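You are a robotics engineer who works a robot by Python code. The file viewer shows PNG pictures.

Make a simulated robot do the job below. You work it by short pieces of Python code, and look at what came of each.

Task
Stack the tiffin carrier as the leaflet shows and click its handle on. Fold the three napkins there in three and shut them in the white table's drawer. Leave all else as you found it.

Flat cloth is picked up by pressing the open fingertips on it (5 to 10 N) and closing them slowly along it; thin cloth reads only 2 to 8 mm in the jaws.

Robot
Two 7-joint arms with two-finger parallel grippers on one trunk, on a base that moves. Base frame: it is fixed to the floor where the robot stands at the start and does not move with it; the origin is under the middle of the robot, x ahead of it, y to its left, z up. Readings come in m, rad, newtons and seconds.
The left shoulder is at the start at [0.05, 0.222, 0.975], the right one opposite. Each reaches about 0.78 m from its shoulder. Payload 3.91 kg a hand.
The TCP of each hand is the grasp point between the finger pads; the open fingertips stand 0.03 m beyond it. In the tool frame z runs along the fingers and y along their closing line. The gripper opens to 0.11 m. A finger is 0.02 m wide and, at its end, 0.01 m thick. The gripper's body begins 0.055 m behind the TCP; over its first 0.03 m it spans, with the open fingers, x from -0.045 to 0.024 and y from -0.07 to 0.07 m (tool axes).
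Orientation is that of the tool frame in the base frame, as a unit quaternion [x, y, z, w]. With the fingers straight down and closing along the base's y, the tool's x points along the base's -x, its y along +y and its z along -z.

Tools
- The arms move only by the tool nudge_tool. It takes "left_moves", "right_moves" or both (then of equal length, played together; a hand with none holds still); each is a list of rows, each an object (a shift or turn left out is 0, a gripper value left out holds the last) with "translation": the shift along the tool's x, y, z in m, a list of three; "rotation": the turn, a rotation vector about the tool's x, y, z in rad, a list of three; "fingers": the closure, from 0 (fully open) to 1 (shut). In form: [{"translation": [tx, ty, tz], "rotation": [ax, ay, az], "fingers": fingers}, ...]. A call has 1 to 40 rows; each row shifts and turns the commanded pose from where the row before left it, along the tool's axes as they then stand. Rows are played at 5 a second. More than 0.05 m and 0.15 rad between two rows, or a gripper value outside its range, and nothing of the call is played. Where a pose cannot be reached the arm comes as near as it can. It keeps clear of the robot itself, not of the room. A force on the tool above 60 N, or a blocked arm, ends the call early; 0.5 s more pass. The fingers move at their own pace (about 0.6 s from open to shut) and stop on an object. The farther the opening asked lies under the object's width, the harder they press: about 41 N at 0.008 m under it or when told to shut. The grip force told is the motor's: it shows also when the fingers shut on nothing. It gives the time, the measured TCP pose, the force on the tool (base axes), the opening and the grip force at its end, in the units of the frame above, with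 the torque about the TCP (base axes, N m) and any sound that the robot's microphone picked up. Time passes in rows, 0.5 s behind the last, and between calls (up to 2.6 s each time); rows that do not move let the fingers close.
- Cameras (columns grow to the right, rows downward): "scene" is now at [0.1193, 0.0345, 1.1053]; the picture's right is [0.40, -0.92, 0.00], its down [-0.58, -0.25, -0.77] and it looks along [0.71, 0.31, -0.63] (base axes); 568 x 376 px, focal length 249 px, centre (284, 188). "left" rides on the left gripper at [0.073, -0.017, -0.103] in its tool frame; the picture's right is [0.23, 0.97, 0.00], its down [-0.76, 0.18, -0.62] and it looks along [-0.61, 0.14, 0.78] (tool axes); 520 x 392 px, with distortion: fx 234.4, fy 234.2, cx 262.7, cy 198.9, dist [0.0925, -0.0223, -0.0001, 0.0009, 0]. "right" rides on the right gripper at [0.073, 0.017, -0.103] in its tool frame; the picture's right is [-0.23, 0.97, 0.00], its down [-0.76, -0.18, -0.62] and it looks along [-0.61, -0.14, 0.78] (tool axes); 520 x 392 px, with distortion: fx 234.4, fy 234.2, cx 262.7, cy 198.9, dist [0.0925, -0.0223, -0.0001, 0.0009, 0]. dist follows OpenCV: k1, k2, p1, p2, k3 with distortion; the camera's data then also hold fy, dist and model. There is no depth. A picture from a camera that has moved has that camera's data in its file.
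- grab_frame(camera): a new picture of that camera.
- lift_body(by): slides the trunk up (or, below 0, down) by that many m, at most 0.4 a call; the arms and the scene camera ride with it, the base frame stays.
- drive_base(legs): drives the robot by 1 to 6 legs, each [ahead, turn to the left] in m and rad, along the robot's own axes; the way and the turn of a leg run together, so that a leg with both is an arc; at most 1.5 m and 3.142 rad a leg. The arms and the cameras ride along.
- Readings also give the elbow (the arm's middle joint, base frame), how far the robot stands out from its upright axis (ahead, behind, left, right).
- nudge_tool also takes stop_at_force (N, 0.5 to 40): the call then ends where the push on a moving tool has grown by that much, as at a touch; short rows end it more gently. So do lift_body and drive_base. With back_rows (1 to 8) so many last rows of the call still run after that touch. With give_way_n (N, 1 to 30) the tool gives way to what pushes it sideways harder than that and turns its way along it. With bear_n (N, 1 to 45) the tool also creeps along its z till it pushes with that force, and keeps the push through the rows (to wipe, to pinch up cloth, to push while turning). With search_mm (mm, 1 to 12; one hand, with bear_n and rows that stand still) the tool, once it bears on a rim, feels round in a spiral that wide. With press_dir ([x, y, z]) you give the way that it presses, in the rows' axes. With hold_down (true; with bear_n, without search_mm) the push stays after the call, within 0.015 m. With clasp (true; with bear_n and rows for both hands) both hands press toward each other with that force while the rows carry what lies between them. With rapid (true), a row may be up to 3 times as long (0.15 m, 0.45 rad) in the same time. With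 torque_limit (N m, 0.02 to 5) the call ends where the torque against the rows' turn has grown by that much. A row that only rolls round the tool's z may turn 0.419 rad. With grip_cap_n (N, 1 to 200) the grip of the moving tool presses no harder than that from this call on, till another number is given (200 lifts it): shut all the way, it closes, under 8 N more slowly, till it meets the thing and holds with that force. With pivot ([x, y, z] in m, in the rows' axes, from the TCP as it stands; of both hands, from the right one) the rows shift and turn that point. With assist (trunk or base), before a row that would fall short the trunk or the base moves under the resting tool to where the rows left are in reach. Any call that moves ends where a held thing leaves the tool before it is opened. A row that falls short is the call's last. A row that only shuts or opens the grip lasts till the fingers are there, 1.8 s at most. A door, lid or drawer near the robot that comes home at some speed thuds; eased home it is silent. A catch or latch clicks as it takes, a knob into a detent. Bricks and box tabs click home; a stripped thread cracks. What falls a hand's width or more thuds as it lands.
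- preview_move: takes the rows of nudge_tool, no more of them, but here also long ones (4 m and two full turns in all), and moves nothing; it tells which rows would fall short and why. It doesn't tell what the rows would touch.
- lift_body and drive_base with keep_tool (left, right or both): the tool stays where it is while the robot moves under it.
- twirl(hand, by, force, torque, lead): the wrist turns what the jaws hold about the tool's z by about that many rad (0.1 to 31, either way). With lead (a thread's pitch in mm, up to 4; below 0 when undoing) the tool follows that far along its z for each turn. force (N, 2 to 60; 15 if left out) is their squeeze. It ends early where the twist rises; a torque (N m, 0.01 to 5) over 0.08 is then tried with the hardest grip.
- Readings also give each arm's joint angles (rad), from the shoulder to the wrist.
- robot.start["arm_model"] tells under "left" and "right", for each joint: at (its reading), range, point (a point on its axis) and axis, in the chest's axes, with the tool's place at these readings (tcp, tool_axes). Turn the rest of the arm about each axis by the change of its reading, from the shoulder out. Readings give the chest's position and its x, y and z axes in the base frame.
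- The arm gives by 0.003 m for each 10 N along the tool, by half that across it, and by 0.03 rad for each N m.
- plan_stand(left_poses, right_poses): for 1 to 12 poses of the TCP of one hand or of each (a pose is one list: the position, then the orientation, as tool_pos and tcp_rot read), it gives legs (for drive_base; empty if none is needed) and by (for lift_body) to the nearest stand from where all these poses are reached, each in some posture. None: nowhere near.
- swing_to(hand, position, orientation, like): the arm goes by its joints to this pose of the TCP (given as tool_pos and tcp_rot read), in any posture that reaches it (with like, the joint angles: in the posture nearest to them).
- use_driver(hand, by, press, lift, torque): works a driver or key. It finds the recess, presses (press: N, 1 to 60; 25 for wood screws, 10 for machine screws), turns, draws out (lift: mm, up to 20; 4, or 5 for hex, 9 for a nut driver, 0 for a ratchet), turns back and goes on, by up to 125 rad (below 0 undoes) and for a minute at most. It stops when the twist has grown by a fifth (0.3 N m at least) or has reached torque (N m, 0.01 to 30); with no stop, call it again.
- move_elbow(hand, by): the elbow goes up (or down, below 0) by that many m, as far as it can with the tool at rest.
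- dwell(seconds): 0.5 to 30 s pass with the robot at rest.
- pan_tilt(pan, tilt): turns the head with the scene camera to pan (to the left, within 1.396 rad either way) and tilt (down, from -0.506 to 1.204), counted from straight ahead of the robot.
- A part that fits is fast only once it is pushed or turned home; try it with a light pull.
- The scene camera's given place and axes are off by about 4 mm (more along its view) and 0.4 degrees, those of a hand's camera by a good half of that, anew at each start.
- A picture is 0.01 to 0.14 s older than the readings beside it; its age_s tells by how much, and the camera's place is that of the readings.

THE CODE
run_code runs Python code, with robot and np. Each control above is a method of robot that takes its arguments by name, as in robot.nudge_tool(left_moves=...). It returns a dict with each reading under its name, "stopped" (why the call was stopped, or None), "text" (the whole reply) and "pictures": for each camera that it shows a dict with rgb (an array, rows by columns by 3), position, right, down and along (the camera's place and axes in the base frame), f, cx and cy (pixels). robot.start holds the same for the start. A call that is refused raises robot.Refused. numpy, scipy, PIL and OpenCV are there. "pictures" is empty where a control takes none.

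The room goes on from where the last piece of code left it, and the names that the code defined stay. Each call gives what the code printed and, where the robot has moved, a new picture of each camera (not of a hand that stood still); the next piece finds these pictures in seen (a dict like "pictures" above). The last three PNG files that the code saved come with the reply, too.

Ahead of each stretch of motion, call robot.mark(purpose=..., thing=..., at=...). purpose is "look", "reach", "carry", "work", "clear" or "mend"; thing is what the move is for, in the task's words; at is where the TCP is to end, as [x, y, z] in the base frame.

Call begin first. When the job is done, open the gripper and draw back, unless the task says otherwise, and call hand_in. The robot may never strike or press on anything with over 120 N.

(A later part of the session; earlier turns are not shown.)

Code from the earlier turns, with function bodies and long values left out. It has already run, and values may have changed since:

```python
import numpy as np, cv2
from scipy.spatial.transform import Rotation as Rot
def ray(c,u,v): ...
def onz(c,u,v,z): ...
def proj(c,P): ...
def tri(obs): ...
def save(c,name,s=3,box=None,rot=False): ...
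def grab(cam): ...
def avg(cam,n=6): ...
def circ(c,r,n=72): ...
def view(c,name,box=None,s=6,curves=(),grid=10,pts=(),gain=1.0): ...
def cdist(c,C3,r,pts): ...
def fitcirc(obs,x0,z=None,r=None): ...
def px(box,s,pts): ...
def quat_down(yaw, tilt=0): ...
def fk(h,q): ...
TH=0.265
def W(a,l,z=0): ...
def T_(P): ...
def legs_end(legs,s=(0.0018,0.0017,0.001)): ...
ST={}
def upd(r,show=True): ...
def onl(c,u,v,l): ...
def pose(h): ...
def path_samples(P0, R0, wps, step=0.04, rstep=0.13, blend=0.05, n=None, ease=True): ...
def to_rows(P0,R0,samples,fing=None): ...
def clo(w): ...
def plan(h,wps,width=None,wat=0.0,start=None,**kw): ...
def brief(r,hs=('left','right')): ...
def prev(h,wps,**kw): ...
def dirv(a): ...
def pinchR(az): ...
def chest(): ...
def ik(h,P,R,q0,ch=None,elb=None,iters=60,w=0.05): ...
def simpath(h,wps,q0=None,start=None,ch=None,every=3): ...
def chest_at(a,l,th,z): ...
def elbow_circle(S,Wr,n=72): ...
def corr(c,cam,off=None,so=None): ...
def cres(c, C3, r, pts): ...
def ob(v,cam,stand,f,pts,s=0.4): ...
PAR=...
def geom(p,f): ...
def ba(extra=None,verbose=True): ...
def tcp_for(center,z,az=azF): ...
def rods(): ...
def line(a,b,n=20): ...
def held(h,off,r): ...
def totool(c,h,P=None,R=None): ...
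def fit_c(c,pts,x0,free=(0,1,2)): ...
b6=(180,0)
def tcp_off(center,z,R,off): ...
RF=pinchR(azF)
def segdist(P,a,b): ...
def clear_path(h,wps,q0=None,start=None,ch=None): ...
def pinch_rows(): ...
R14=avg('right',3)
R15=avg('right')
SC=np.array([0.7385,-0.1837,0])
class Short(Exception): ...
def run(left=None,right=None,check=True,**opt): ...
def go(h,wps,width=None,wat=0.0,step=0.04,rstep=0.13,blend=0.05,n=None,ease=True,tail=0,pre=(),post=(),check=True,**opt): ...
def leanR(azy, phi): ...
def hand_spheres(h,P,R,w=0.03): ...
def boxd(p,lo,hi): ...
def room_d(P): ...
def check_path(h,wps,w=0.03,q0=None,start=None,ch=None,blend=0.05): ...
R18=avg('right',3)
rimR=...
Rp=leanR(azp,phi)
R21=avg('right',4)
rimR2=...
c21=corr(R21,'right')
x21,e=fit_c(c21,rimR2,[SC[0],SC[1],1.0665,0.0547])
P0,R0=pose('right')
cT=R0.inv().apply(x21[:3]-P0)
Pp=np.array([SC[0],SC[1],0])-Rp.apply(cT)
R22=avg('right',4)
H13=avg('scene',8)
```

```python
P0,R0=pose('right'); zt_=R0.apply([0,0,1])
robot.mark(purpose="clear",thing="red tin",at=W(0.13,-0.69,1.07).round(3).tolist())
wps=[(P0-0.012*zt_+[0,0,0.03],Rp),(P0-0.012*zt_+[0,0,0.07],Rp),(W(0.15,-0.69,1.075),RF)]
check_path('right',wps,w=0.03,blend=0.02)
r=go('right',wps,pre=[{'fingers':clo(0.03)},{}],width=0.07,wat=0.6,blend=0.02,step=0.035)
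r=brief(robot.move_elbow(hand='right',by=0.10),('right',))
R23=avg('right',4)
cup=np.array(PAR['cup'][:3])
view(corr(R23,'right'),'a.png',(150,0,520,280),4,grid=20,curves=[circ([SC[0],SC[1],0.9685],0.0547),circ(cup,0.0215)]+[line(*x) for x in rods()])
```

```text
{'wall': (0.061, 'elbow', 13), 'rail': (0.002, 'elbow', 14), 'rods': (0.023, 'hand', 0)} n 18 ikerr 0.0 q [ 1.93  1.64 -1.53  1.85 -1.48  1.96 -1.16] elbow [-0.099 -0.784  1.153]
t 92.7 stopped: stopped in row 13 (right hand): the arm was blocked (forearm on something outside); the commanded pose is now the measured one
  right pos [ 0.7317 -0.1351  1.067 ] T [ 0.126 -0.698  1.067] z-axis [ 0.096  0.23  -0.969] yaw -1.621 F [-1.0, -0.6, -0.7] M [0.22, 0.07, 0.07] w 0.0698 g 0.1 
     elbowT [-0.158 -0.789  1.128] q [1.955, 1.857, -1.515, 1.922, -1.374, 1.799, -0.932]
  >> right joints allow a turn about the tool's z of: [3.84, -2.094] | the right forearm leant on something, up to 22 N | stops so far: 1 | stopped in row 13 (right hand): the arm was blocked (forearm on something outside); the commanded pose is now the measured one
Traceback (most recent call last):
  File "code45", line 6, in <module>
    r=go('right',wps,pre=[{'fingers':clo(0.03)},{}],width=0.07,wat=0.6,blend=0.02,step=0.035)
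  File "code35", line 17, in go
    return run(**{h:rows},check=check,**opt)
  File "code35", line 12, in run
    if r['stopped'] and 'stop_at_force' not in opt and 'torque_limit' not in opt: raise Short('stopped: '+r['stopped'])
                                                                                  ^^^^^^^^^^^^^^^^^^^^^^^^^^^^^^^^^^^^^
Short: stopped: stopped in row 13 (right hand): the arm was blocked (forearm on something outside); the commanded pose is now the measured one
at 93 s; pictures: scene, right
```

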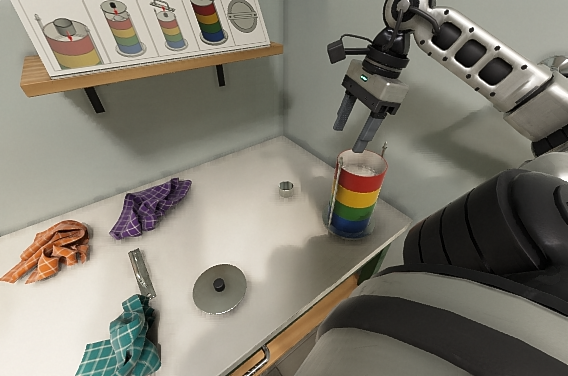

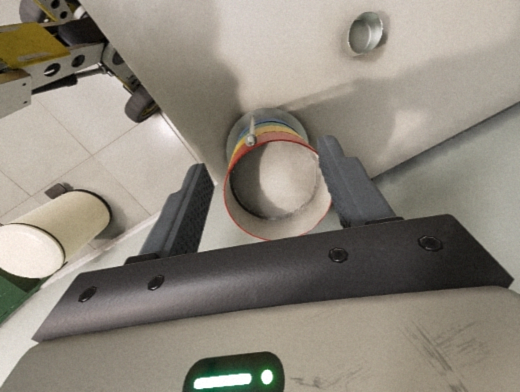

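```python
def check_path(h,wps,w=0.03,q0=None,start=None,ch=None,blend=0.05,gate=0.008,skip=0):
    P0,R0=start if start else pose(h); q=np.array(ST[h+'_joint angles']) if q0 is None else q0
    sm,ts,s=path_samples(P0,R0,wps,step=0.02,rstep=0.1,blend=blend); best={}; er=0
    c_,Rc_=ch if ch else chest(); Sh=c_+Rc_@[0.05,0.222*(1 if h=='left' else -1),0]
    for i,(p,r_) in enumerate(sm):
        q,err,pts=ik(h,p,r_,q,ch); er=max(er,err)
        if i<skip: continue
        sp=[(c,r,'hand') for c,r in hand_spheres(h,p,r_,w)]+[(pts[3],0.07,'elbow')]+[(pts[1]+(pts[3]-pts[1])*u,0.055,'upper') for u in (0.3,0.5,0.75)]+[(pts[3]+(pts[5]-pts[3])*u,0.048,'fore') for u in (0.2,0.4,0.6,0.8)]
        for c,r,nm in sp:
            for k,v in room_d(c).items():
                if v-r<best.get(k,(9,))[0]: best[k]=(round(v-r,3),nm,i)
        ec=elbow_circle(Sh,pts[5],36)
        if ec is not None and h=='right':   # any elbow place against the rail
            v=min(room_d(e)['rail'] for e in ec)-0.08
            if v<best.get('rail_any',(9,))[0]: best['rail_any']=(round(v,3),'elbow',i)
    print({k:(float(v[0]),v[1],v[2]) for k,v in best.items() if v[0]<0.1},'n',len(sm),'ikerr',round(er,4),'q',q.round(2),'elbow',T_(pts[3]).round(3))
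    if gate is not None and min(v[0] for v in best.values())<gate: raise Short('too near')
    return q
P0,R0=pose('right')
for th in (0.3,0.37,0.44,0.5):
    ch=chest_at(-0.256,-0.285,th,1.153); print(th,end=' ')
    check_path('right',[(P0+[0,0,0.001],R0)],ch=ch,gate=None)
robot.mark(purpose="mend",thing="elbow off the towel rail",at=P0.round(3).tolist())
r=brief(robot.drive_base(legs=[[0,0.25]],keep_tool='right'),('right',))
print(T_(ST['chest position']),ST['robot x, y, heading'][2]-TH)
```

```text
0.3 {'wall': (0.067, 'elbow', 0), 'rail': (0.015, 'elbow', 0), 'rods': (0.034, 'hand', 0), 'rail_any': (-0.004, 'elbow', 0)} n 1 ikerr 0.0 q [ 1.97  2.   -1.47  1.95 -1.39  1.86 -0.95] elbow [-0.153 -0.778  1.114]
0.37 {'wall': (0.078, 'elbow', 0), 'rail': (0.03, 'elbow', 0), 'rods': (0.034, 'hand', 0), 'rail_any': (0.007, 'elbow', 0)} n 1 ikerr 0.0 q [ 1.99  2.1  -1.42  1.96 -1.41  1.92 -0.98] elbow [-0.147 -0.767  1.102]
0.44 {'wall': (0.089, 'elbow', 0), 'rail': (0.046, 'elbow', 0), 'rods': (0.034, 'hand', 0), 'rail_any': (0.019, 'elbow', 0)} n 1 ikerr 0.0 q [ 1.99  2.2  -1.37  1.97 -1.42  1.97 -1.01] elbow [-0.142 -0.756  1.091]
0.5 {'rail': (0.055, 'elbow', 0), 'rods': (0.034, 'hand', 0), 'rail_any': (0.03, 'elbow', 0)} n 1 ikerr 0.0 q [ 1.96  2.29 -1.31  1.96 -1.42  1.99 -1.04] elbow [-0.141 -0.745  1.089]
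t 95.8 stopped: None
  right pos [ 0.7313 -0.1365  1.0664] T [ 0.126 -0.699  1.066] z-axis [ 0.098  0.236 -0.967] yaw -1.627 F [0.4, -0.6, -0.9] M [0.3, 0.3, 0.0] w 0.0698 g 0.0 
     elbowT [-0.142 -0.752  1.088] q [1.986, 2.234, -1.354, 1.963, -1.419, 1.976, -1.019]
  >> the right forearm leant on something, up to 17 N | stops so far: 1
[-0.25598936 -0.28541721  1.1521    ] 0.45799999999999996
at 96 s; pictures: scene, left
```

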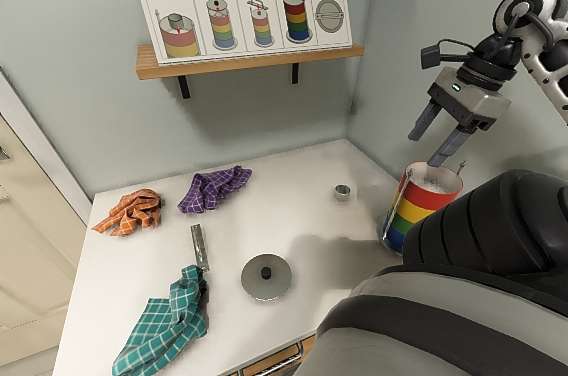

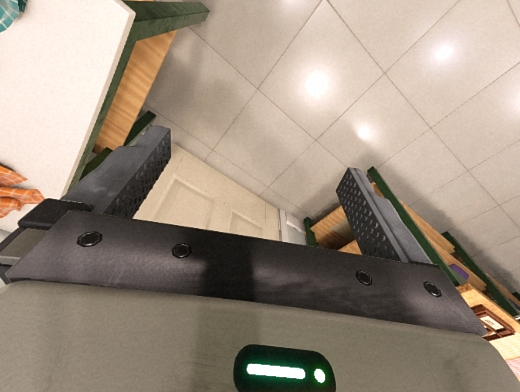

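```python
cup=np.array(PAR['cup'][:3]); Pc=np.array([cup[0],cup[1],0.8185])
robot.mark(purpose="reach",thing="small cup",at=Pc.round(3).tolist())
r=brief(robot.move_elbow(hand='right',by=0.15),('right',))
wps=[(W(0.25,-0.67,1.05),RF),(Pc+[0,0,0.075],RF)]
check_path('right',wps+[(Pc,None)],w=0.07)
r=go('right',wps)
R23=avg('right',4)
view(corr(R23,'right'),'a.png',(130,0,420,260),5,grid=20,curves=[circ(cup,0.0215),circ([cup[0],cup[1],0.775],0.0215)])
```

```text
t 97.4 stopped: None
  right pos [ 0.7314 -0.136   1.0667] T [ 0.126 -0.698  1.067] z-axis [ 0.097  0.235 -0.967] yaw -1.627 F [0.1, -0.3, 0.2] M [0.15, 0.17, 0.03] w 0.0698 g 0.1 
     elbowT [-0.192 -0.737  1.234] q [1.204, 2.412, -1.164, 1.962, -1.07, 1.438, -1.199]
  >> stops so far: 1
{'wall': (0.097, 'elbow', 4), 'shelf': (0.053, 'hand', 13), 'rail': (0.046, 'elbow', 7), 'rods': (0.022, 'hand', 2), 'rail_any': (0.015, 'elbow', 2)} n 20 ikerr 0.0 q [ 0.68  1.51 -1.12  1.3  -1.5   1.14 -1.36] elbow [ 0.046 -0.714  1.128]
t 99.6 stopped: None
  right pos [ 0.8984 -0.0655  0.8931] T [ 0.306 -0.674  0.893] z-axis [-0.001  0.006 -1.   ] yaw -1.281 F [-0.3, -1.0, 0.0] M [0.14, 0.01, 0.13] w 0.0698 g 0.0 
     elbowT [ 0.03  -0.724  1.155] q [0.737, 1.609, -1.002, 1.4, -1.491, 1.312, -1.349]
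  >> right joints allow a turn about the tool's z of: [4.189, -1.571] | stops so far: 1
at 100 s; pictures: scene, right, a.png
```

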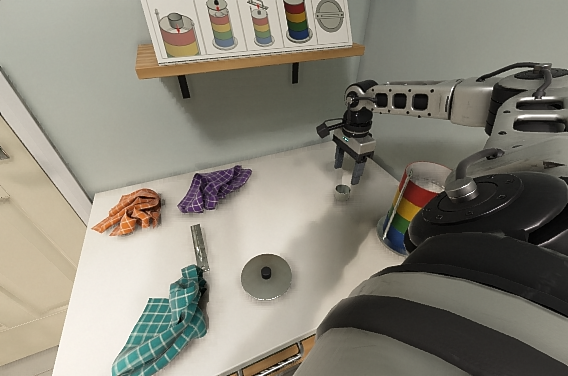

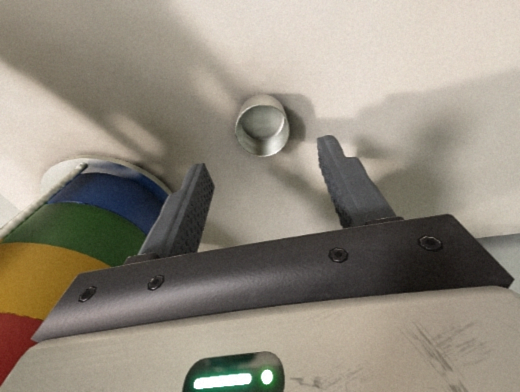

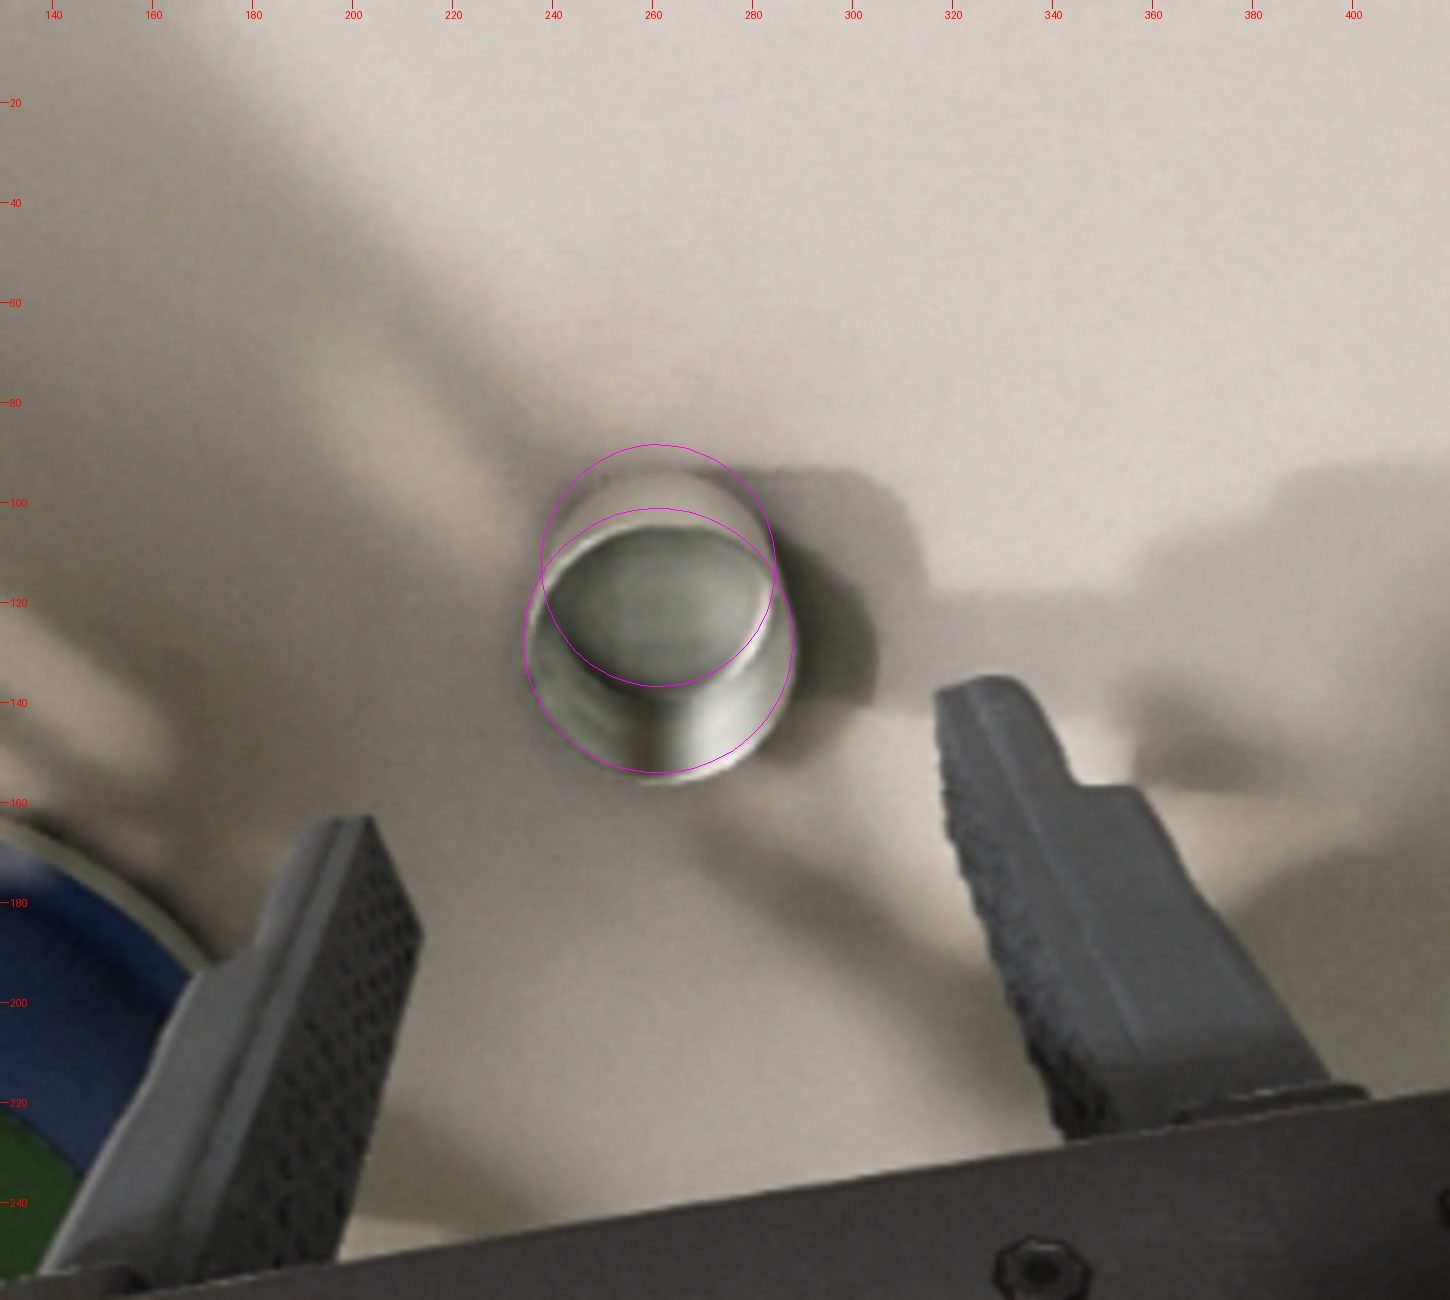

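```python
xc,e=fit_c(corr(R23,'right'),px((130,0),5,[(527,650),(560,562),(660,522),(760,560),(798,650),(760,745),(662,785),(565,745)]),[*cup,0.0215],(0,1)); print(xc,e)
Pc=np.array([xc[0],xc[1],0.820])
r=go('right',[(Pc,RF)],step=0.03)
r=run(right=[{'fingers':clo(0.05)},{'fingers':clo(0.03)},{}],grip_cap_n=15)
Pd=np.array([SC[0],SC[1],0.9603])
wps=[(Pc+[0,0,0.06],RF),(Pc+[-0.055,-0.03,0.235],None),(Pd+[0,0,0.10],None),(Pd+[0,0,0.014],None)]
check_path('right',wps+[(Pd,None)],w=0.052,blend=0.03)
robot.mark(purpose="carry",thing="small cup",at=Pd.round(3).tolist())
r=go('right',wps,blend=0.03,step=0.036)
r=go('right',[(Pd+[0,0,-0.006],RF)],step=0.003,ease=False,stop_at_force=5)
R24=avg('right',4)
view(corr(R24,'right'),'a.png',(100,0,440,260),4,grid=20,curves=[circ([SC[0],SC[1],0.9685],0.0547)]+[line(*x) for x in rods()[1:]])
```

```text
[ 0.89888044 -0.06666041  0.81097693  0.0215    ] [ 0.3  0.8 -0.   0.5  0.5  0.6  0.5  0.5]
t 100.8 stopped: None
  right pos [ 0.8987 -0.0665  0.8199] T [ 0.306 -0.675  0.82 ] z-axis [-0.001 -0.004 -1.   ] yaw -1.281 F [-1.0, -0.6, 0.6] M [0.13, 0.07, -0.03] w 0.0698 g 0.0 
     elbowT [ 0.045 -0.715  1.128] q [0.644, 1.506, -1.072, 1.304, -1.508, 1.148, -1.367]
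  >> right joints allow a turn about the tool's z of: [4.363, -1.571] | stops so far: 1
t 103.2 stopped: None
  right pos [ 0.8986 -0.0668  0.82  ] T [ 0.305 -0.675  0.82 ] z-axis [-0.001 -0.004 -1.   ] yaw -1.281 F [-1.1, -0.8, 0.3] M [0.16, 0.06, -0.04] w 0.0425 g 12.0 
     elbowT [ 0.045 -0.715  1.128] q [0.642, 1.506, -1.072, 1.304, -1.51, 1.147, -1.367]
  >> right joints allow a turn about the tool's z of: [4.363, -1.571] | stops so far: 1
{'shelf': (0.056, 'hand', 4), 'rail': (0.048, 'elbow', 9), 'rods': (0.02, 'hand', 25), 'rail_any': (0.015, 'elbow', 17)} n 26 ikerr 0.0 q [ 1.1   2.3  -1.45  1.93 -1.35  1.25 -1.53] elbow [-0.155 -0.745  1.237]
t 106.6 stopped: None
  right pos [ 0.7379 -0.1834  0.9736] T [ 0.12  -0.746  0.974] z-axis [-0.001 -0.004 -1.   ] yaw -1.281 F [-0.4, -1.4, -0.1] M [0.16, 0.14, 0.03] w 0.0425 g 12.6 
     elbowT [-0.159 -0.744  1.239] q [1.107, 2.316, -1.41, 1.93, -1.342, 1.292, -1.529]
  >> right joints allow a turn about the tool's z of: [5.411, -1.396] | stops so far: 1
t 108.4 stopped: stopped in row 7 (right hand): the force on the tool changed by as much as was asked; the commanded pose now lies on the row's line, as far along as the tool got
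  right pos [ 0.7389 -0.1839  0.9627] T [ 0.121 -0.747  0.963] z-axis [ 0.001  0.004 -1.   ] yaw -1.281 F [0.0, -0.2, 0.3] M [0.08, 0.27, 0.07] w 0.0425 g 12.1 
     elbowT [-0.156 -0.745  1.237] q [1.108, 2.306, -1.445, 1.923, -1.349, 1.257, -1.534]
  >> right joints allow a turn about the tool's z of: [5.585, -1.396] | stops so far: 1 | stopped in row 7 (right hand): the force on the tool changed by as much as was asked; the commanded pose now lies on the row's line, as far along as the tool got
at 108 s; pictures: scene, right, a.png
```

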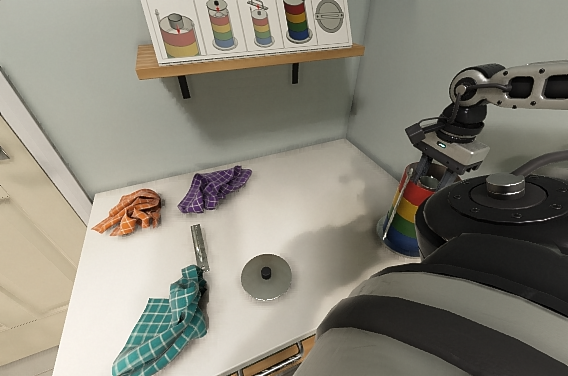

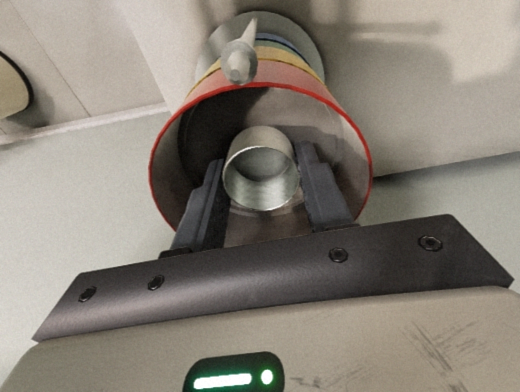

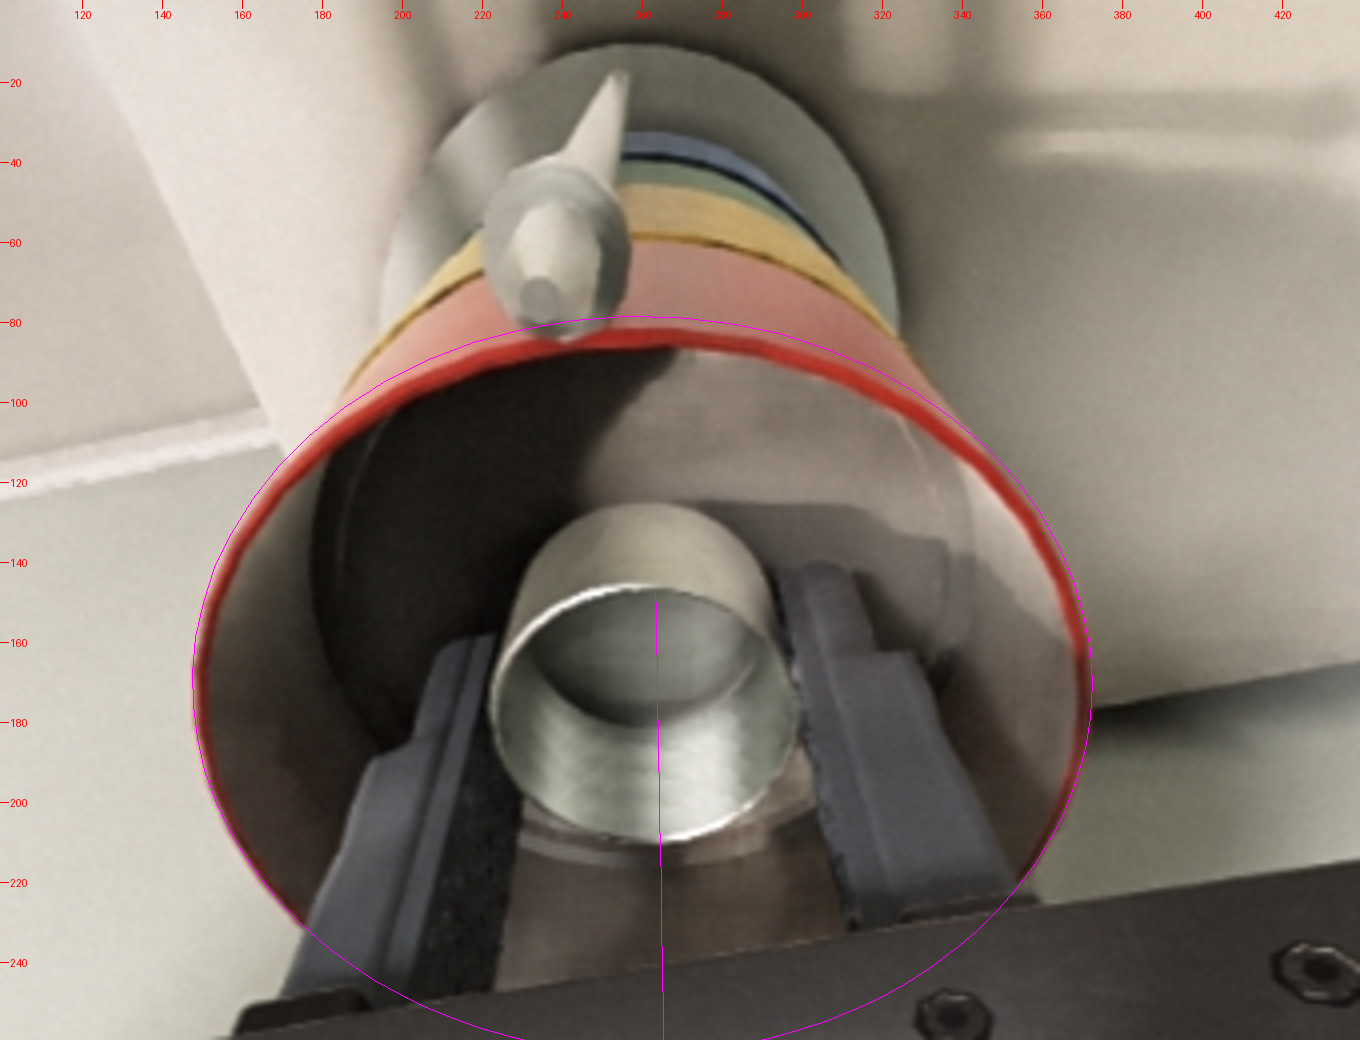

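```python
view(R15,'a.png',(0,20,190,220),5)
view(R14,'b.png',(25,10,205,180),5)
```

```text
at 108 s; pictures: a.png, b.png
```

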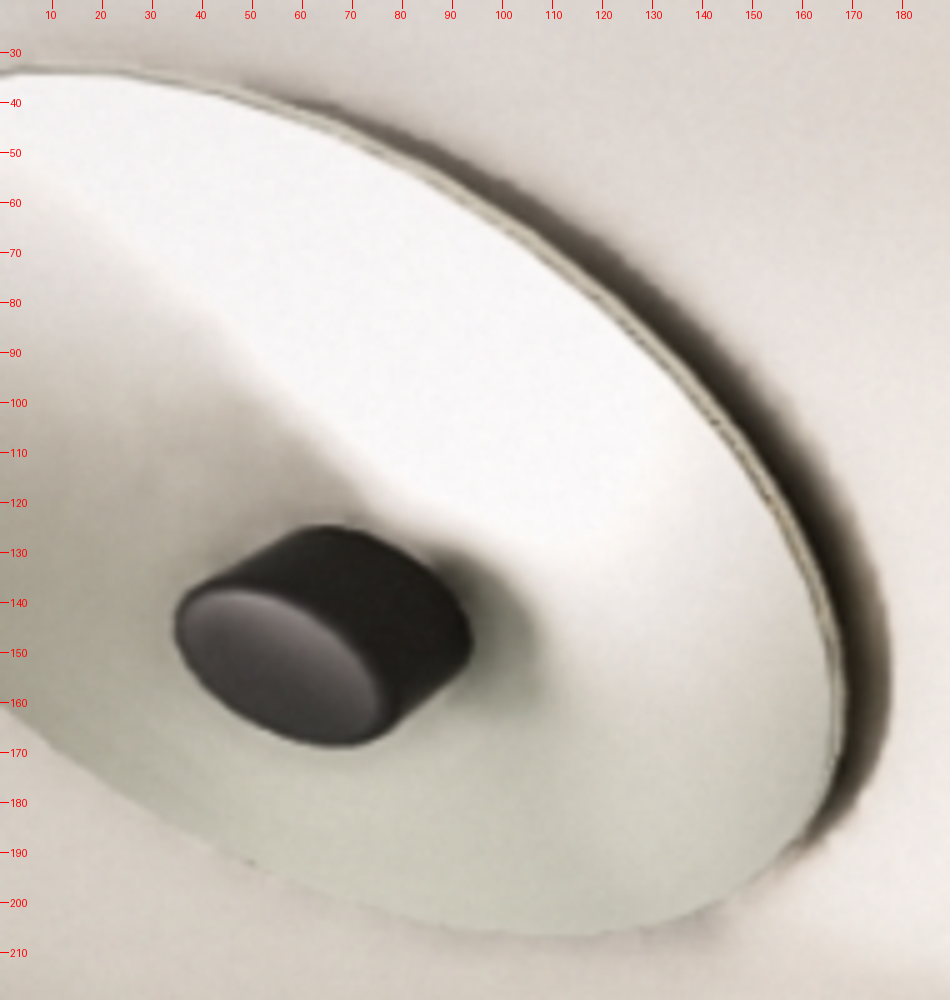

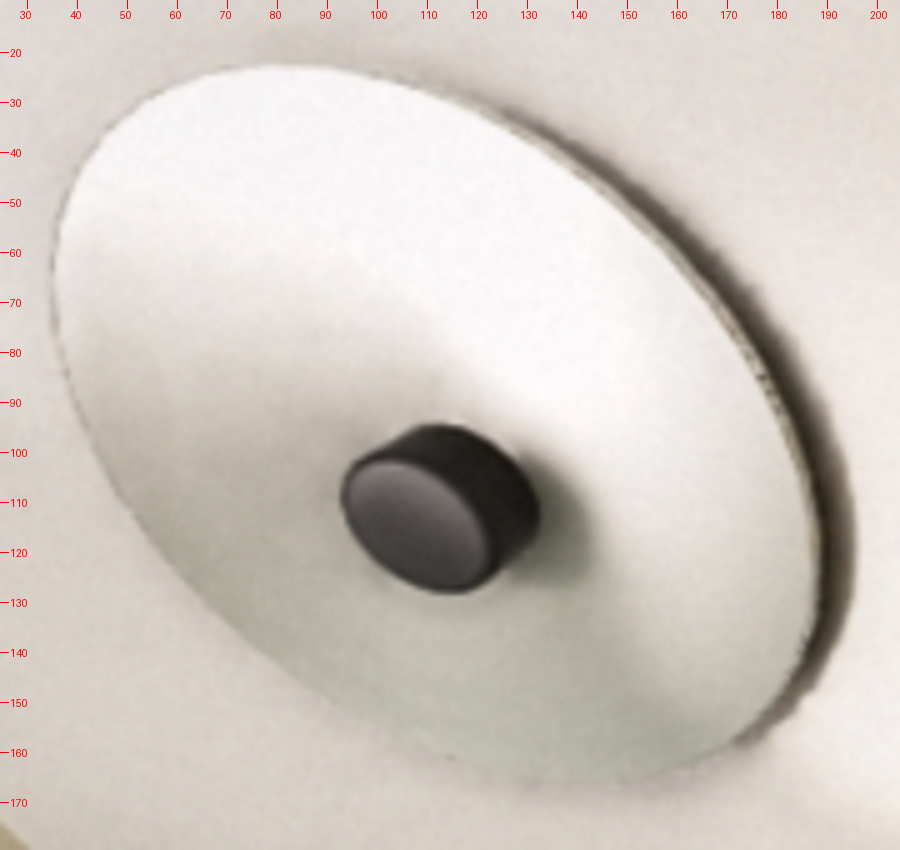

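```python
ob(R15,'right',2,'lid',px((0,20),5,[(40,72),(300,115),(560,265),(760,470),(838,690),(780,868),(560,935),(250,860),(10,718)]),0.5)
ob(R14,'right',2,'lid',px((25,10),5,[(52,280),(130,112),(290,64),(520,130),(740,340),(820,560),(750,730),(590,783),(330,705),(130,500)]),0.5)
ob(R14,'right',2,'yellow',px(b6,4,[(310,490),(345,345),(480,175),(700,88),(900,145),(981,340),(910,545),(750,700),(600,747),(345,625)]),0.5)
ob(R18,'right',2,'red',rimR,0.5)
ob(R23,'right',2,'cup',px((130,0),5,[(527,650),(560,562),(660,522),(760,560),(798,650),(760,745),(662,785),(565,745)]),0.5)
ob(R24,'right',2,'tipL',px((100,0),4,[(540,300)]),0.7)
ob(R22,'right',2,'tipL',px((180,0),3,[(163,220)]),0.7)
ob(R24,'right',2,'rodL',px((100,0),4,[(620,75)]),0.7)
ob(R24,'right',2,'frame',px((100,0),4,[(383,300),(430,165),(530,68),(640,43),(790,90),(880,215),(900,320)]),0.5)
ba(verbose=False)
for k in ('cup','lid','frame','tin','rod','zt','right','scene'): print(k,np.round(PAR[k],4))
c15=corr(R15,'right');c14=corr(R14,'right')
print('knob foot',fitcirc([(c15,px((0,20),5,[(325,524),(400,545),(460,600),(474,640)])),(c14,px((25,10),5,[(440,423),(500,448),(540,510)]))],[0.664,0.174,0.79,0.01]))
print('knob top',fitcirc([(c15,px((0,20),5,[(174,630),(220,700),(335,748),(235,585),(390,700)])),(c14,px((25,10),5,[(340,495),(375,560),(450,595),(390,457),(493,550)]))],[0.664,0.174,0.81,0.01]))
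print([geom(PAR,'tip'+s)[0] for s in 'LR'])
```

```text
rms 1.124893506171077
cup [ 0.8989 -0.0673  0.8102  0.0218]
lid [0.6659 0.1747 0.7867 0.0552]
frame [ 0.7375 -0.1835  0.7872  0.0698]
tin [0.8301 0.0544]
rod [0.1252 0.1303 1.0018]
zt [0.776]
right [ 0.0012 -0.0021  0.0008 -0.0028  0.0008  0.0047]
scene [ 0.0034 -0.0022 -0.0007 -0.0045  0.0031 -0.001 ]
knob foot (array([0.664 , 0.174 , 0.7848]), np.float64(0.0109), 0.07)
knob top (array([0.6647, 0.1745, 0.8027]), np.float64(0.0104), 0.15)
[array([ 0.7293869 , -0.12143066,  1.00183449]), array([ 0.74566181, -0.2455936 ,  1.00183449])]
at 108 s; pictures: none, as the robot has not moved
```

```python
P0,R0=pose('right'); Pl=np.array([0.6654,0.1746,0.8205])
wps=[(P0+[0,0,0.095],RF),(W(0.135,-0.60,1.05),None),(Pl+[0,0,0.10],None),(Pl+[0,0,0.035],None)]
check_path('right',wps+[(Pl,None)],w=0.055,blend=0.03)
robot.mark(purpose="reach",thing="lid",at=Pl.round(3).tolist())
r=go('right',wps,pre=[{'fingers':clo(0.054)},{}],width=0.042,wat=0.6,blend=0.03)
R25=avg('right',4)
view(corr(R25,'right'),'a.png',(140,0,400,240),4.5,grid=20,curves=[circ([*Pl[:2],0.7867],0.0552),circ([*Pl[:2],0.803],0.0104)])
```

```text
{'rail': (0.052, 'elbow', 18), 'rods': (-0.01, 'elbow', 30), 'rail_any': (0.015, 'elbow', 11)} n 31 ikerr 0.0 q [ 0.51  1.12 -0.92  2.19 -2.09  1.52 -0.2 ] elbow [ 0.076 -0.661  1.034]
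Traceback (most recent call last):
  File "code51", line 4, in <module>
    check_path('right',wps+[(Pl,None)],w=0.055,blend=0.03)
    ~~~~~~~~~~^^^^^^^^^^^^^^^^^^^^^^^^^^^^^^^^^^^^^^^^^^^^
  File "code46", line 18, in check_path
    if gate is not None and min(v[0] for v in best.values())<gate: raise Short('too near')
                                                                   ^^^^^^^^^^^^^^^^^^^^^^^
Short: too near
at 108 s; pictures: none, as the robot has not moved
```

```python
def check_q(h,qs,w=0.03,ch=None,gate=0.008):
    c_,Rc_=ch if ch else chest(); best={}; tr=[]
    for i,q in enumerate(qs):
        p,Rm,pts,_=fk(h,q); p=c_+Rc_@p; r_=Rot.from_matrix(Rc_@Rm); pts=(Rc_@pts.T).T+c_; tr.append(np.concatenate([T_(p),r_.apply([0,0,1])[2:],T_(pts[3])]))
        sp=[(c,r,'hand') for c,r in hand_spheres(h,p,r_,w)]+[(pts[3],0.078,'elbow')]+[(pts[1]+(pts[3]-pts[1])*u,0.055,'upper') for u in (0.3,0.5,0.75)]+[(pts[3]+(pts[5]-pts[3])*u,0.048,'fore') for u in (0.2,0.4,0.6,0.8)]
        for c,r,nm in sp:
            for k,v in room_d(c).items():
                if v-r<best.get(k,(9,))[0]: best[k]=(round(v-r,3),nm,i)
    print({k:(float(v[0]),v[1],v[2]) for k,v in best.items() if v[0]<0.1}); 
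    if gate is not None and min(v[0] for v in best.values())<gate: raise Short('too near')
    return np.array(tr)
q1=check_path('right',[(P0+[0,0,0.11],RF)],w=0.055)
q2,err,pts=ik('right',Pl+[0,0,0.075],RF,[1.8,1.2,-2.0,2.2,-1.5,1.2,-0.5],elb=W(0.08,-0.62,1.24)); print(q2.round(2),err,T_(pts[3]))
print(check_q('right',np.linspace(q1,q2,11),0.055,gate=None).round(3))
check_path('right',[(Pl,RF)],start=(Pl+[0,0,0.075],RF),q0=q2)
```

```text
{'rail': (0.055, 'elbow', 0), 'rods': (0.028, 'hand', 0), 'rail_any': (0.017, 'elbow', 6)} n 7 ikerr 0.0 q [ 1.05  2.37 -1.1   1.85 -1.2   1.56 -1.57] elbow [-0.168 -0.735  1.259]
[ 2.18  1.08 -2.55  2.3  -1.64  1.07 -0.04] 0.00018952698048996122 [ 0.12067193 -0.63356918  1.2242373 ]
{'wall': (0.079, 'elbow', 2), 'rail': (0.019, 'elbow', 3), 'rods': (0.003, 'hand', 2)}
[[ 0.121 -0.747  1.073 -1.    -0.168 -0.735  1.259]
 [ 0.14  -0.71   1.019 -0.996 -0.142 -0.75   1.225]
 [ 0.158 -0.663  0.976 -0.986 -0.111 -0.758  1.195]
 [ 0.171 -0.61   0.944 -0.975 -0.077 -0.758  1.171]
 [ 0.179 -0.555  0.923 -0.968 -0.041 -0.752  1.154]
 [ 0.18  -0.503  0.909 -0.966 -0.005 -0.74   1.146]
 [ 0.176 -0.458  0.902 -0.969  0.03  -0.724  1.146]
 [ 0.167 -0.422  0.898 -0.977  0.062 -0.704  1.155]
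 [ 0.158 -0.397  0.896 -0.987  0.088 -0.682  1.172]
 [ 0.149 -0.384  0.895 -0.996  0.108 -0.658  1.195]
 [ 0.144 -0.381  0.896 -1.     0.121 -0.634  1.224]]
{} n 5 ikerr 0.0 q [ 1.9   0.99 -2.55  2.19 -1.86  0.91  0.07] elbow [ 0.146 -0.606  1.192]
at 108 s; pictures: none, as the robot has not moved
```

```python
wps=[(P0+[0,0,0.105],RF),(W(0.135,-0.62,1.065),None),(Pl+[0,0,0.20],None)]
check_path('right',wps,w=0.055,blend=0.03)
robot.mark(purpose="reach",thing="lid",at=Pl.round(3).tolist())
r=go('right',wps,pre=[{'fingers':clo(0.054)},{}],width=0.042,wat=0.6,blend=0.03)
r=brief(robot.move_elbow(hand='right',by=0.14),('right',))
check_path('right',[(Pl,RF)],gate=0.02)
r=go('right',[(Pl+[0,0,0.035],RF)])
R25=avg('right',4)
view(corr(R25,'right'),'a.png',(140,0,400,240),4.5,grid=20,curves=[circ([*Pl[:2],0.7867],0.0552),circ([*Pl[:2],0.803],0.0104)])
```

```text
{'rail': (0.056, 'elbow', 0), 'rods': (0.024, 'elbow', 23), 'rail_any': (0.015, 'elbow', 11)} n 25 ikerr 0.0 q [ 1.02  1.13 -0.7   2.3  -1.5   1.99 -0.05] elbow [ 0.117 -0.644  1.093]
t 112.2 stopped: None
  right pos [0.6661 0.175  1.0202] T [ 0.144 -0.381  1.02 ] z-axis [ 0.001 -0.006 -1.   ] yaw -1.287 F [0.4, -1.2, 0.2] M [0.23, 0.15, -0.05] w 0.0417 g 0.1 
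     elbowT [ 0.118 -0.642  1.093] q [1.025, 1.129, -0.71, 2.299, -1.503, 1.991, -0.045]
  >> right joints allow a turn about the tool's z of: [2.967, -2.967] | stops so far: 1
t 114.6 stopped: None
  right pos [0.6657 0.1755 1.0196] T [ 0.144 -0.381  1.02 ] z-axis [-0.001 -0.002 -1.   ] yaw -1.284 F [0.0, -1.3, -1.0] M [0.18, 0.06, -0.07] w 0.0417 g 0.1 
     elbowT [ 0.092 -0.663  1.234] q [2.386, 1.192, -2.243, 2.299, -1.297, 1.47, -0.136]
  >> stops so far: 1
{} n 11 ikerr 0.0 q [ 1.85  1.03 -2.47  2.19 -1.87  0.96  0.05] elbow [ 0.142 -0.614  1.181]
t 116.3 stopped: None
  right pos [0.6655 0.1742 0.8551] T [ 0.144 -0.382  0.855] z-axis [ 0.007  0.002 -1.   ] yaw -1.277 F [-0.8, -0.7, -1.9] M [0.21, 0.1, 0.0] w 0.0417 g 0.0 
     elbowT [ 0.122 -0.647  1.157] q [1.717, 1.183, -2.159, 2.257, -1.833, 1.189, -0.031]
  >> right joints allow a turn about the tool's z of: [2.967, -2.967] | stops so far: 1
at 116 s; pictures: scene, right, a.png
```

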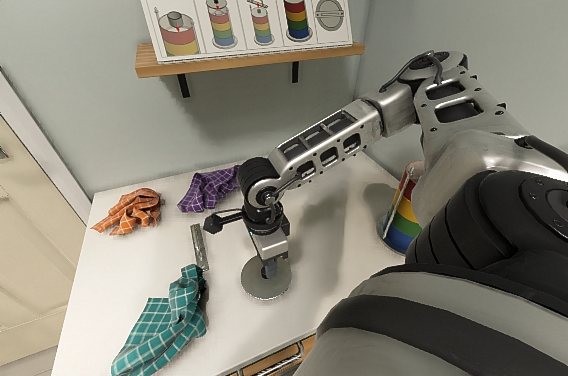

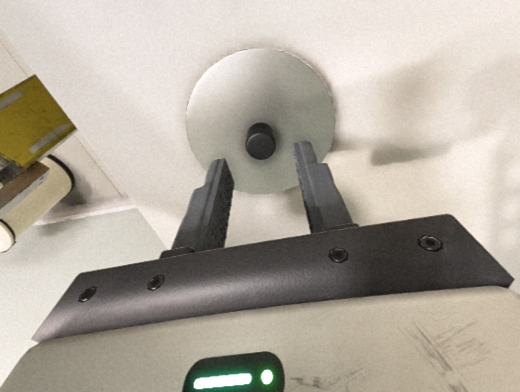

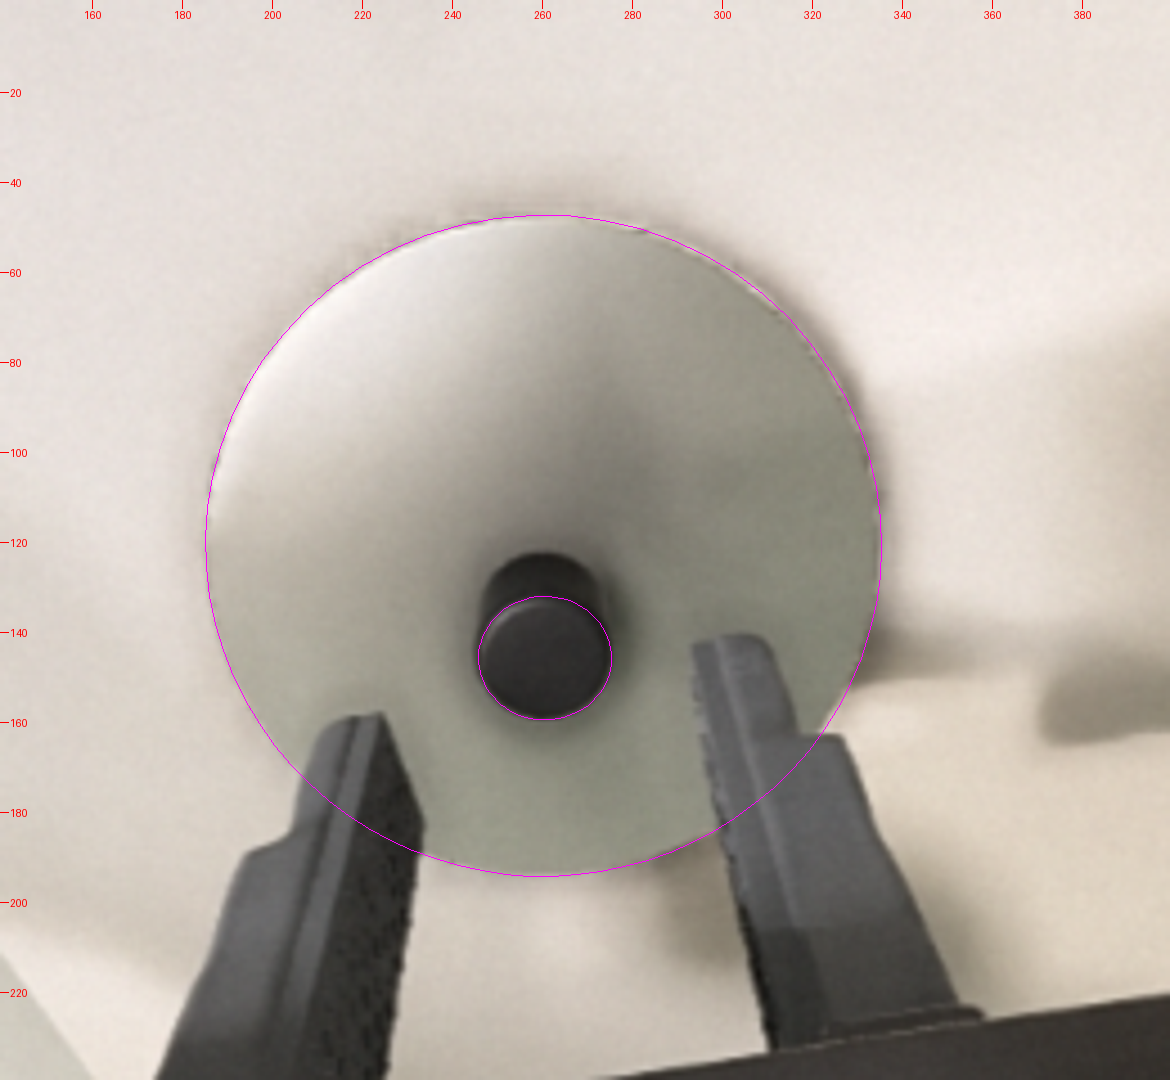

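```python
xrr,e=fit_c(corr(R24,'right'),px((100,0),4,[(197,690),(228,535),(345,412),(480,349),(680,328),(830,357),(990,455),(1065,560),(1090,690),(1055,835),(250,865)]),[SC[0],SC[1],0.9685,0.0547]); print(xrr,e)
r=go('right',[(Pl,RF)],step=0.02)
r=run(right=[{'fingers':clo(0.028)},{'fingers':clo(0.008)},{}],grip_cap_n=30)
Pd=np.array([xrr[0],xrr[1],1.004])
wps=[(Pl+[0,0,0.10],RF),(W(0.14,-0.53,1.065),None),(Pd+[0,0,0.075],None),(Pd+[0,0,0.05],None)]
check_path('right',wps+[(Pd,None)],w=0.035,blend=0.03)
robot.mark(purpose="carry",thing="lid",at=Pd.round(3).tolist())
r=go('right',wps,blend=0.03,step=0.036)
R26=avg('right',4); P0,R0=pose('right')
view(corr(R26,'right'),'a.png',(130,0,400,250),4.5,grid=20,curves=[circ(P0+[0,0,0.7867-0.8205],0.0552),circ([*Pd[:2],0.9685],0.0547)]+[line(*x) for x in rods()])
```

```text
[ 0.73855019 -0.18419266  0.96845052  0.0547    ] [-1.   1.3  0.4 -0.4 -0.9 -0.1  0.4  0.5 -0.5  0.1 -0.1]
t 117.2 stopped: None
  right pos [0.6652 0.1744 0.8204] T [ 0.143 -0.381  0.82 ] z-axis [-0.003  0.002 -1.   ] yaw -1.287 F [-0.1, -1.5, 0.7] M [0.18, 0.13, 0.09] w 0.0417 g 0.1 
     elbowT [ 0.13  -0.637  1.145] q [1.621, 1.141, -2.182, 2.196, -1.906, 1.105, -0.003]
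  >> right joints allow a turn about the tool's z of: [2.967, -2.967] | stops so far: 1
t 118.8 stopped: None
  right pos [0.6659 0.1743 0.8213] T [ 0.144 -0.382  0.821] z-axis [-0.003  0.002 -1.   ] yaw -1.287 F [-0.1, -1.6, 0.8] M [0.15, 0.07, 0.04] w 0.0207 g 24.4 
     elbowT [ 0.128 -0.638  1.145] q [1.623, 1.143, -2.18, 2.196, -1.902, 1.108, -0.007]
  >> right joints allow a turn about the tool's z of: [2.967, -2.967] | stops so far: 1
{'wall': (0.084, 'elbow', 21), 'rail': (0.025, 'elbow', 23), 'rods': (0.042, 'hand', 23), 'rail_any': (0.015, 'elbow', 19)} n 31 ikerr 0.0049 q [ 1.66  2.27 -1.44  1.91 -1.56  1.77 -1.49] elbow [-0.163 -0.756  1.137]
t 122.6 stopped: None
  right pos [ 0.7385 -0.1831  1.055 ] T [ 0.12  -0.746  1.055] z-axis [-0.001 -0.002 -1.   ] yaw -1.277 F [0.4, -1.3, -0.7] M [0.24, 0.11, 0.14] w 0.0207 g 25.1 
     elbowT [-0.165 -0.752  1.202] q [1.335, 2.29, -1.196, 1.878, -1.365, 1.71, -1.508]
  >> right joints allow a turn about the tool's z of: [4.712, -1.396] | stops so far: 1
at 123 s; pictures: scene, right, a.png
```

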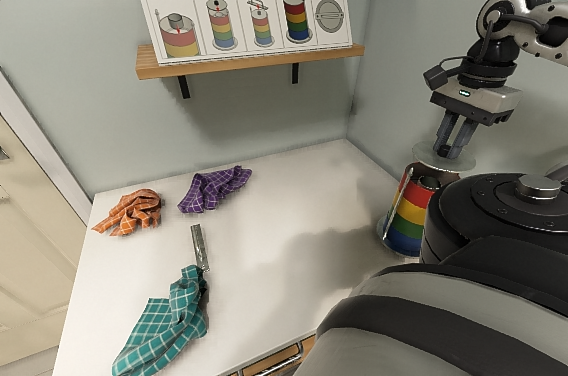

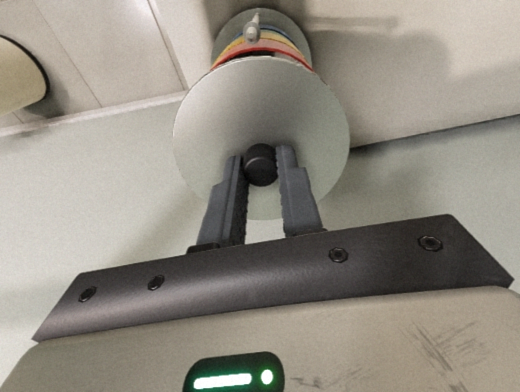

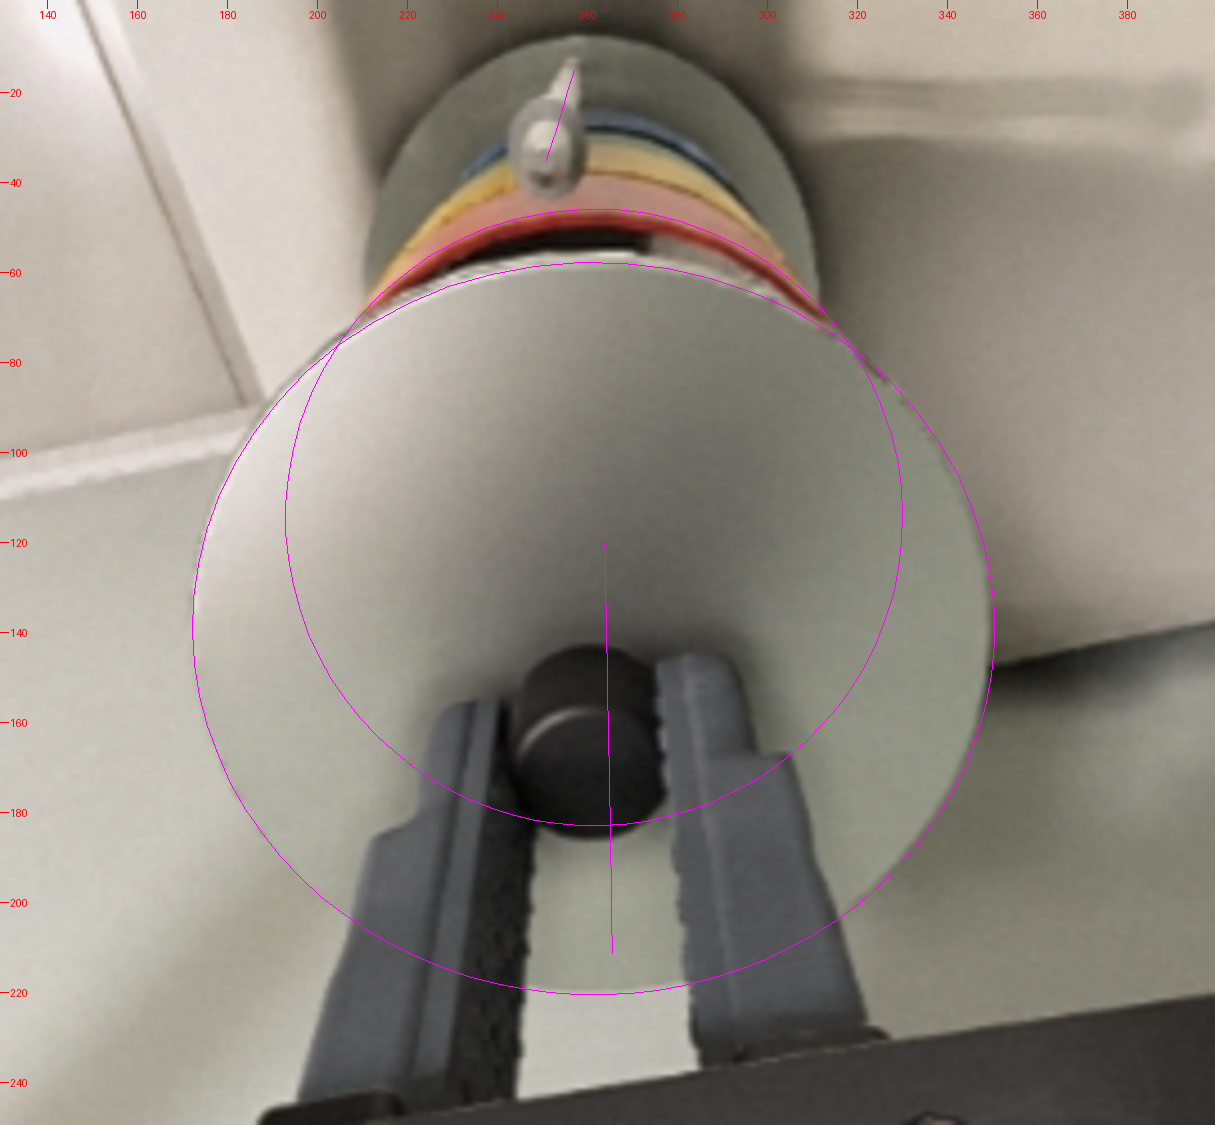

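```python
r=go('right',[(Pd+[0,0,0.014],RF)],step=0.014)
r=go('right',[(Pd+[0,0,-0.006],RF)],step=0.003,ease=False,stop_at_force=6)
R27=avg('right',4); P0,R0=pose('right')
view(corr(R27,'right'),'a.png',(130,0,400,250),4.5,grid=20)
```

```text
t 123.6 stopped: None
  right pos [ 0.7388 -0.1843  1.0181] T [ 0.12  -0.747  1.018] z-axis [-0.001 -0.004 -1.   ] yaw -1.287 F [-0.7, -1.1, -0.4] M [0.19, 0.13, 0.05] w 0.0207 g 24.7 
     elbowT [-0.168 -0.752  1.197] q [1.349, 2.299, -1.323, 1.908, -1.408, 1.599, -1.501]
  >> right joints allow a turn about the tool's z of: [4.887, -1.396] | stops so far: 1
t 125.5 stopped: stopped in row 7 (right hand): the force on the tool changed by as much as was asked; the commanded pose now lies on the row's line, as far along as the tool got
  right pos [ 0.7389 -0.1838  1.0053] T [ 0.121 -0.746  1.005] z-axis [-0.001 -0.002 -1.   ] yaw -1.287 F [-1.3, -0.9, 0.8] M [0.14, 0.01, 0.0] w 0.0207 g 24.6 
     elbowT [-0.168 -0.752  1.196] q [1.349, 2.299, -1.367, 1.915, -1.421, 1.559, -1.499]
  >> right joints allow a turn about the tool's z of: [5.061, -1.396] | stops so far: 1 | stopped in row 7 (right hand): the force on the tool changed by as much as was asked; the commanded pose now lies on the row's line, as far along as the tool got
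at 126 s; pictures: scene, right, a.png
```

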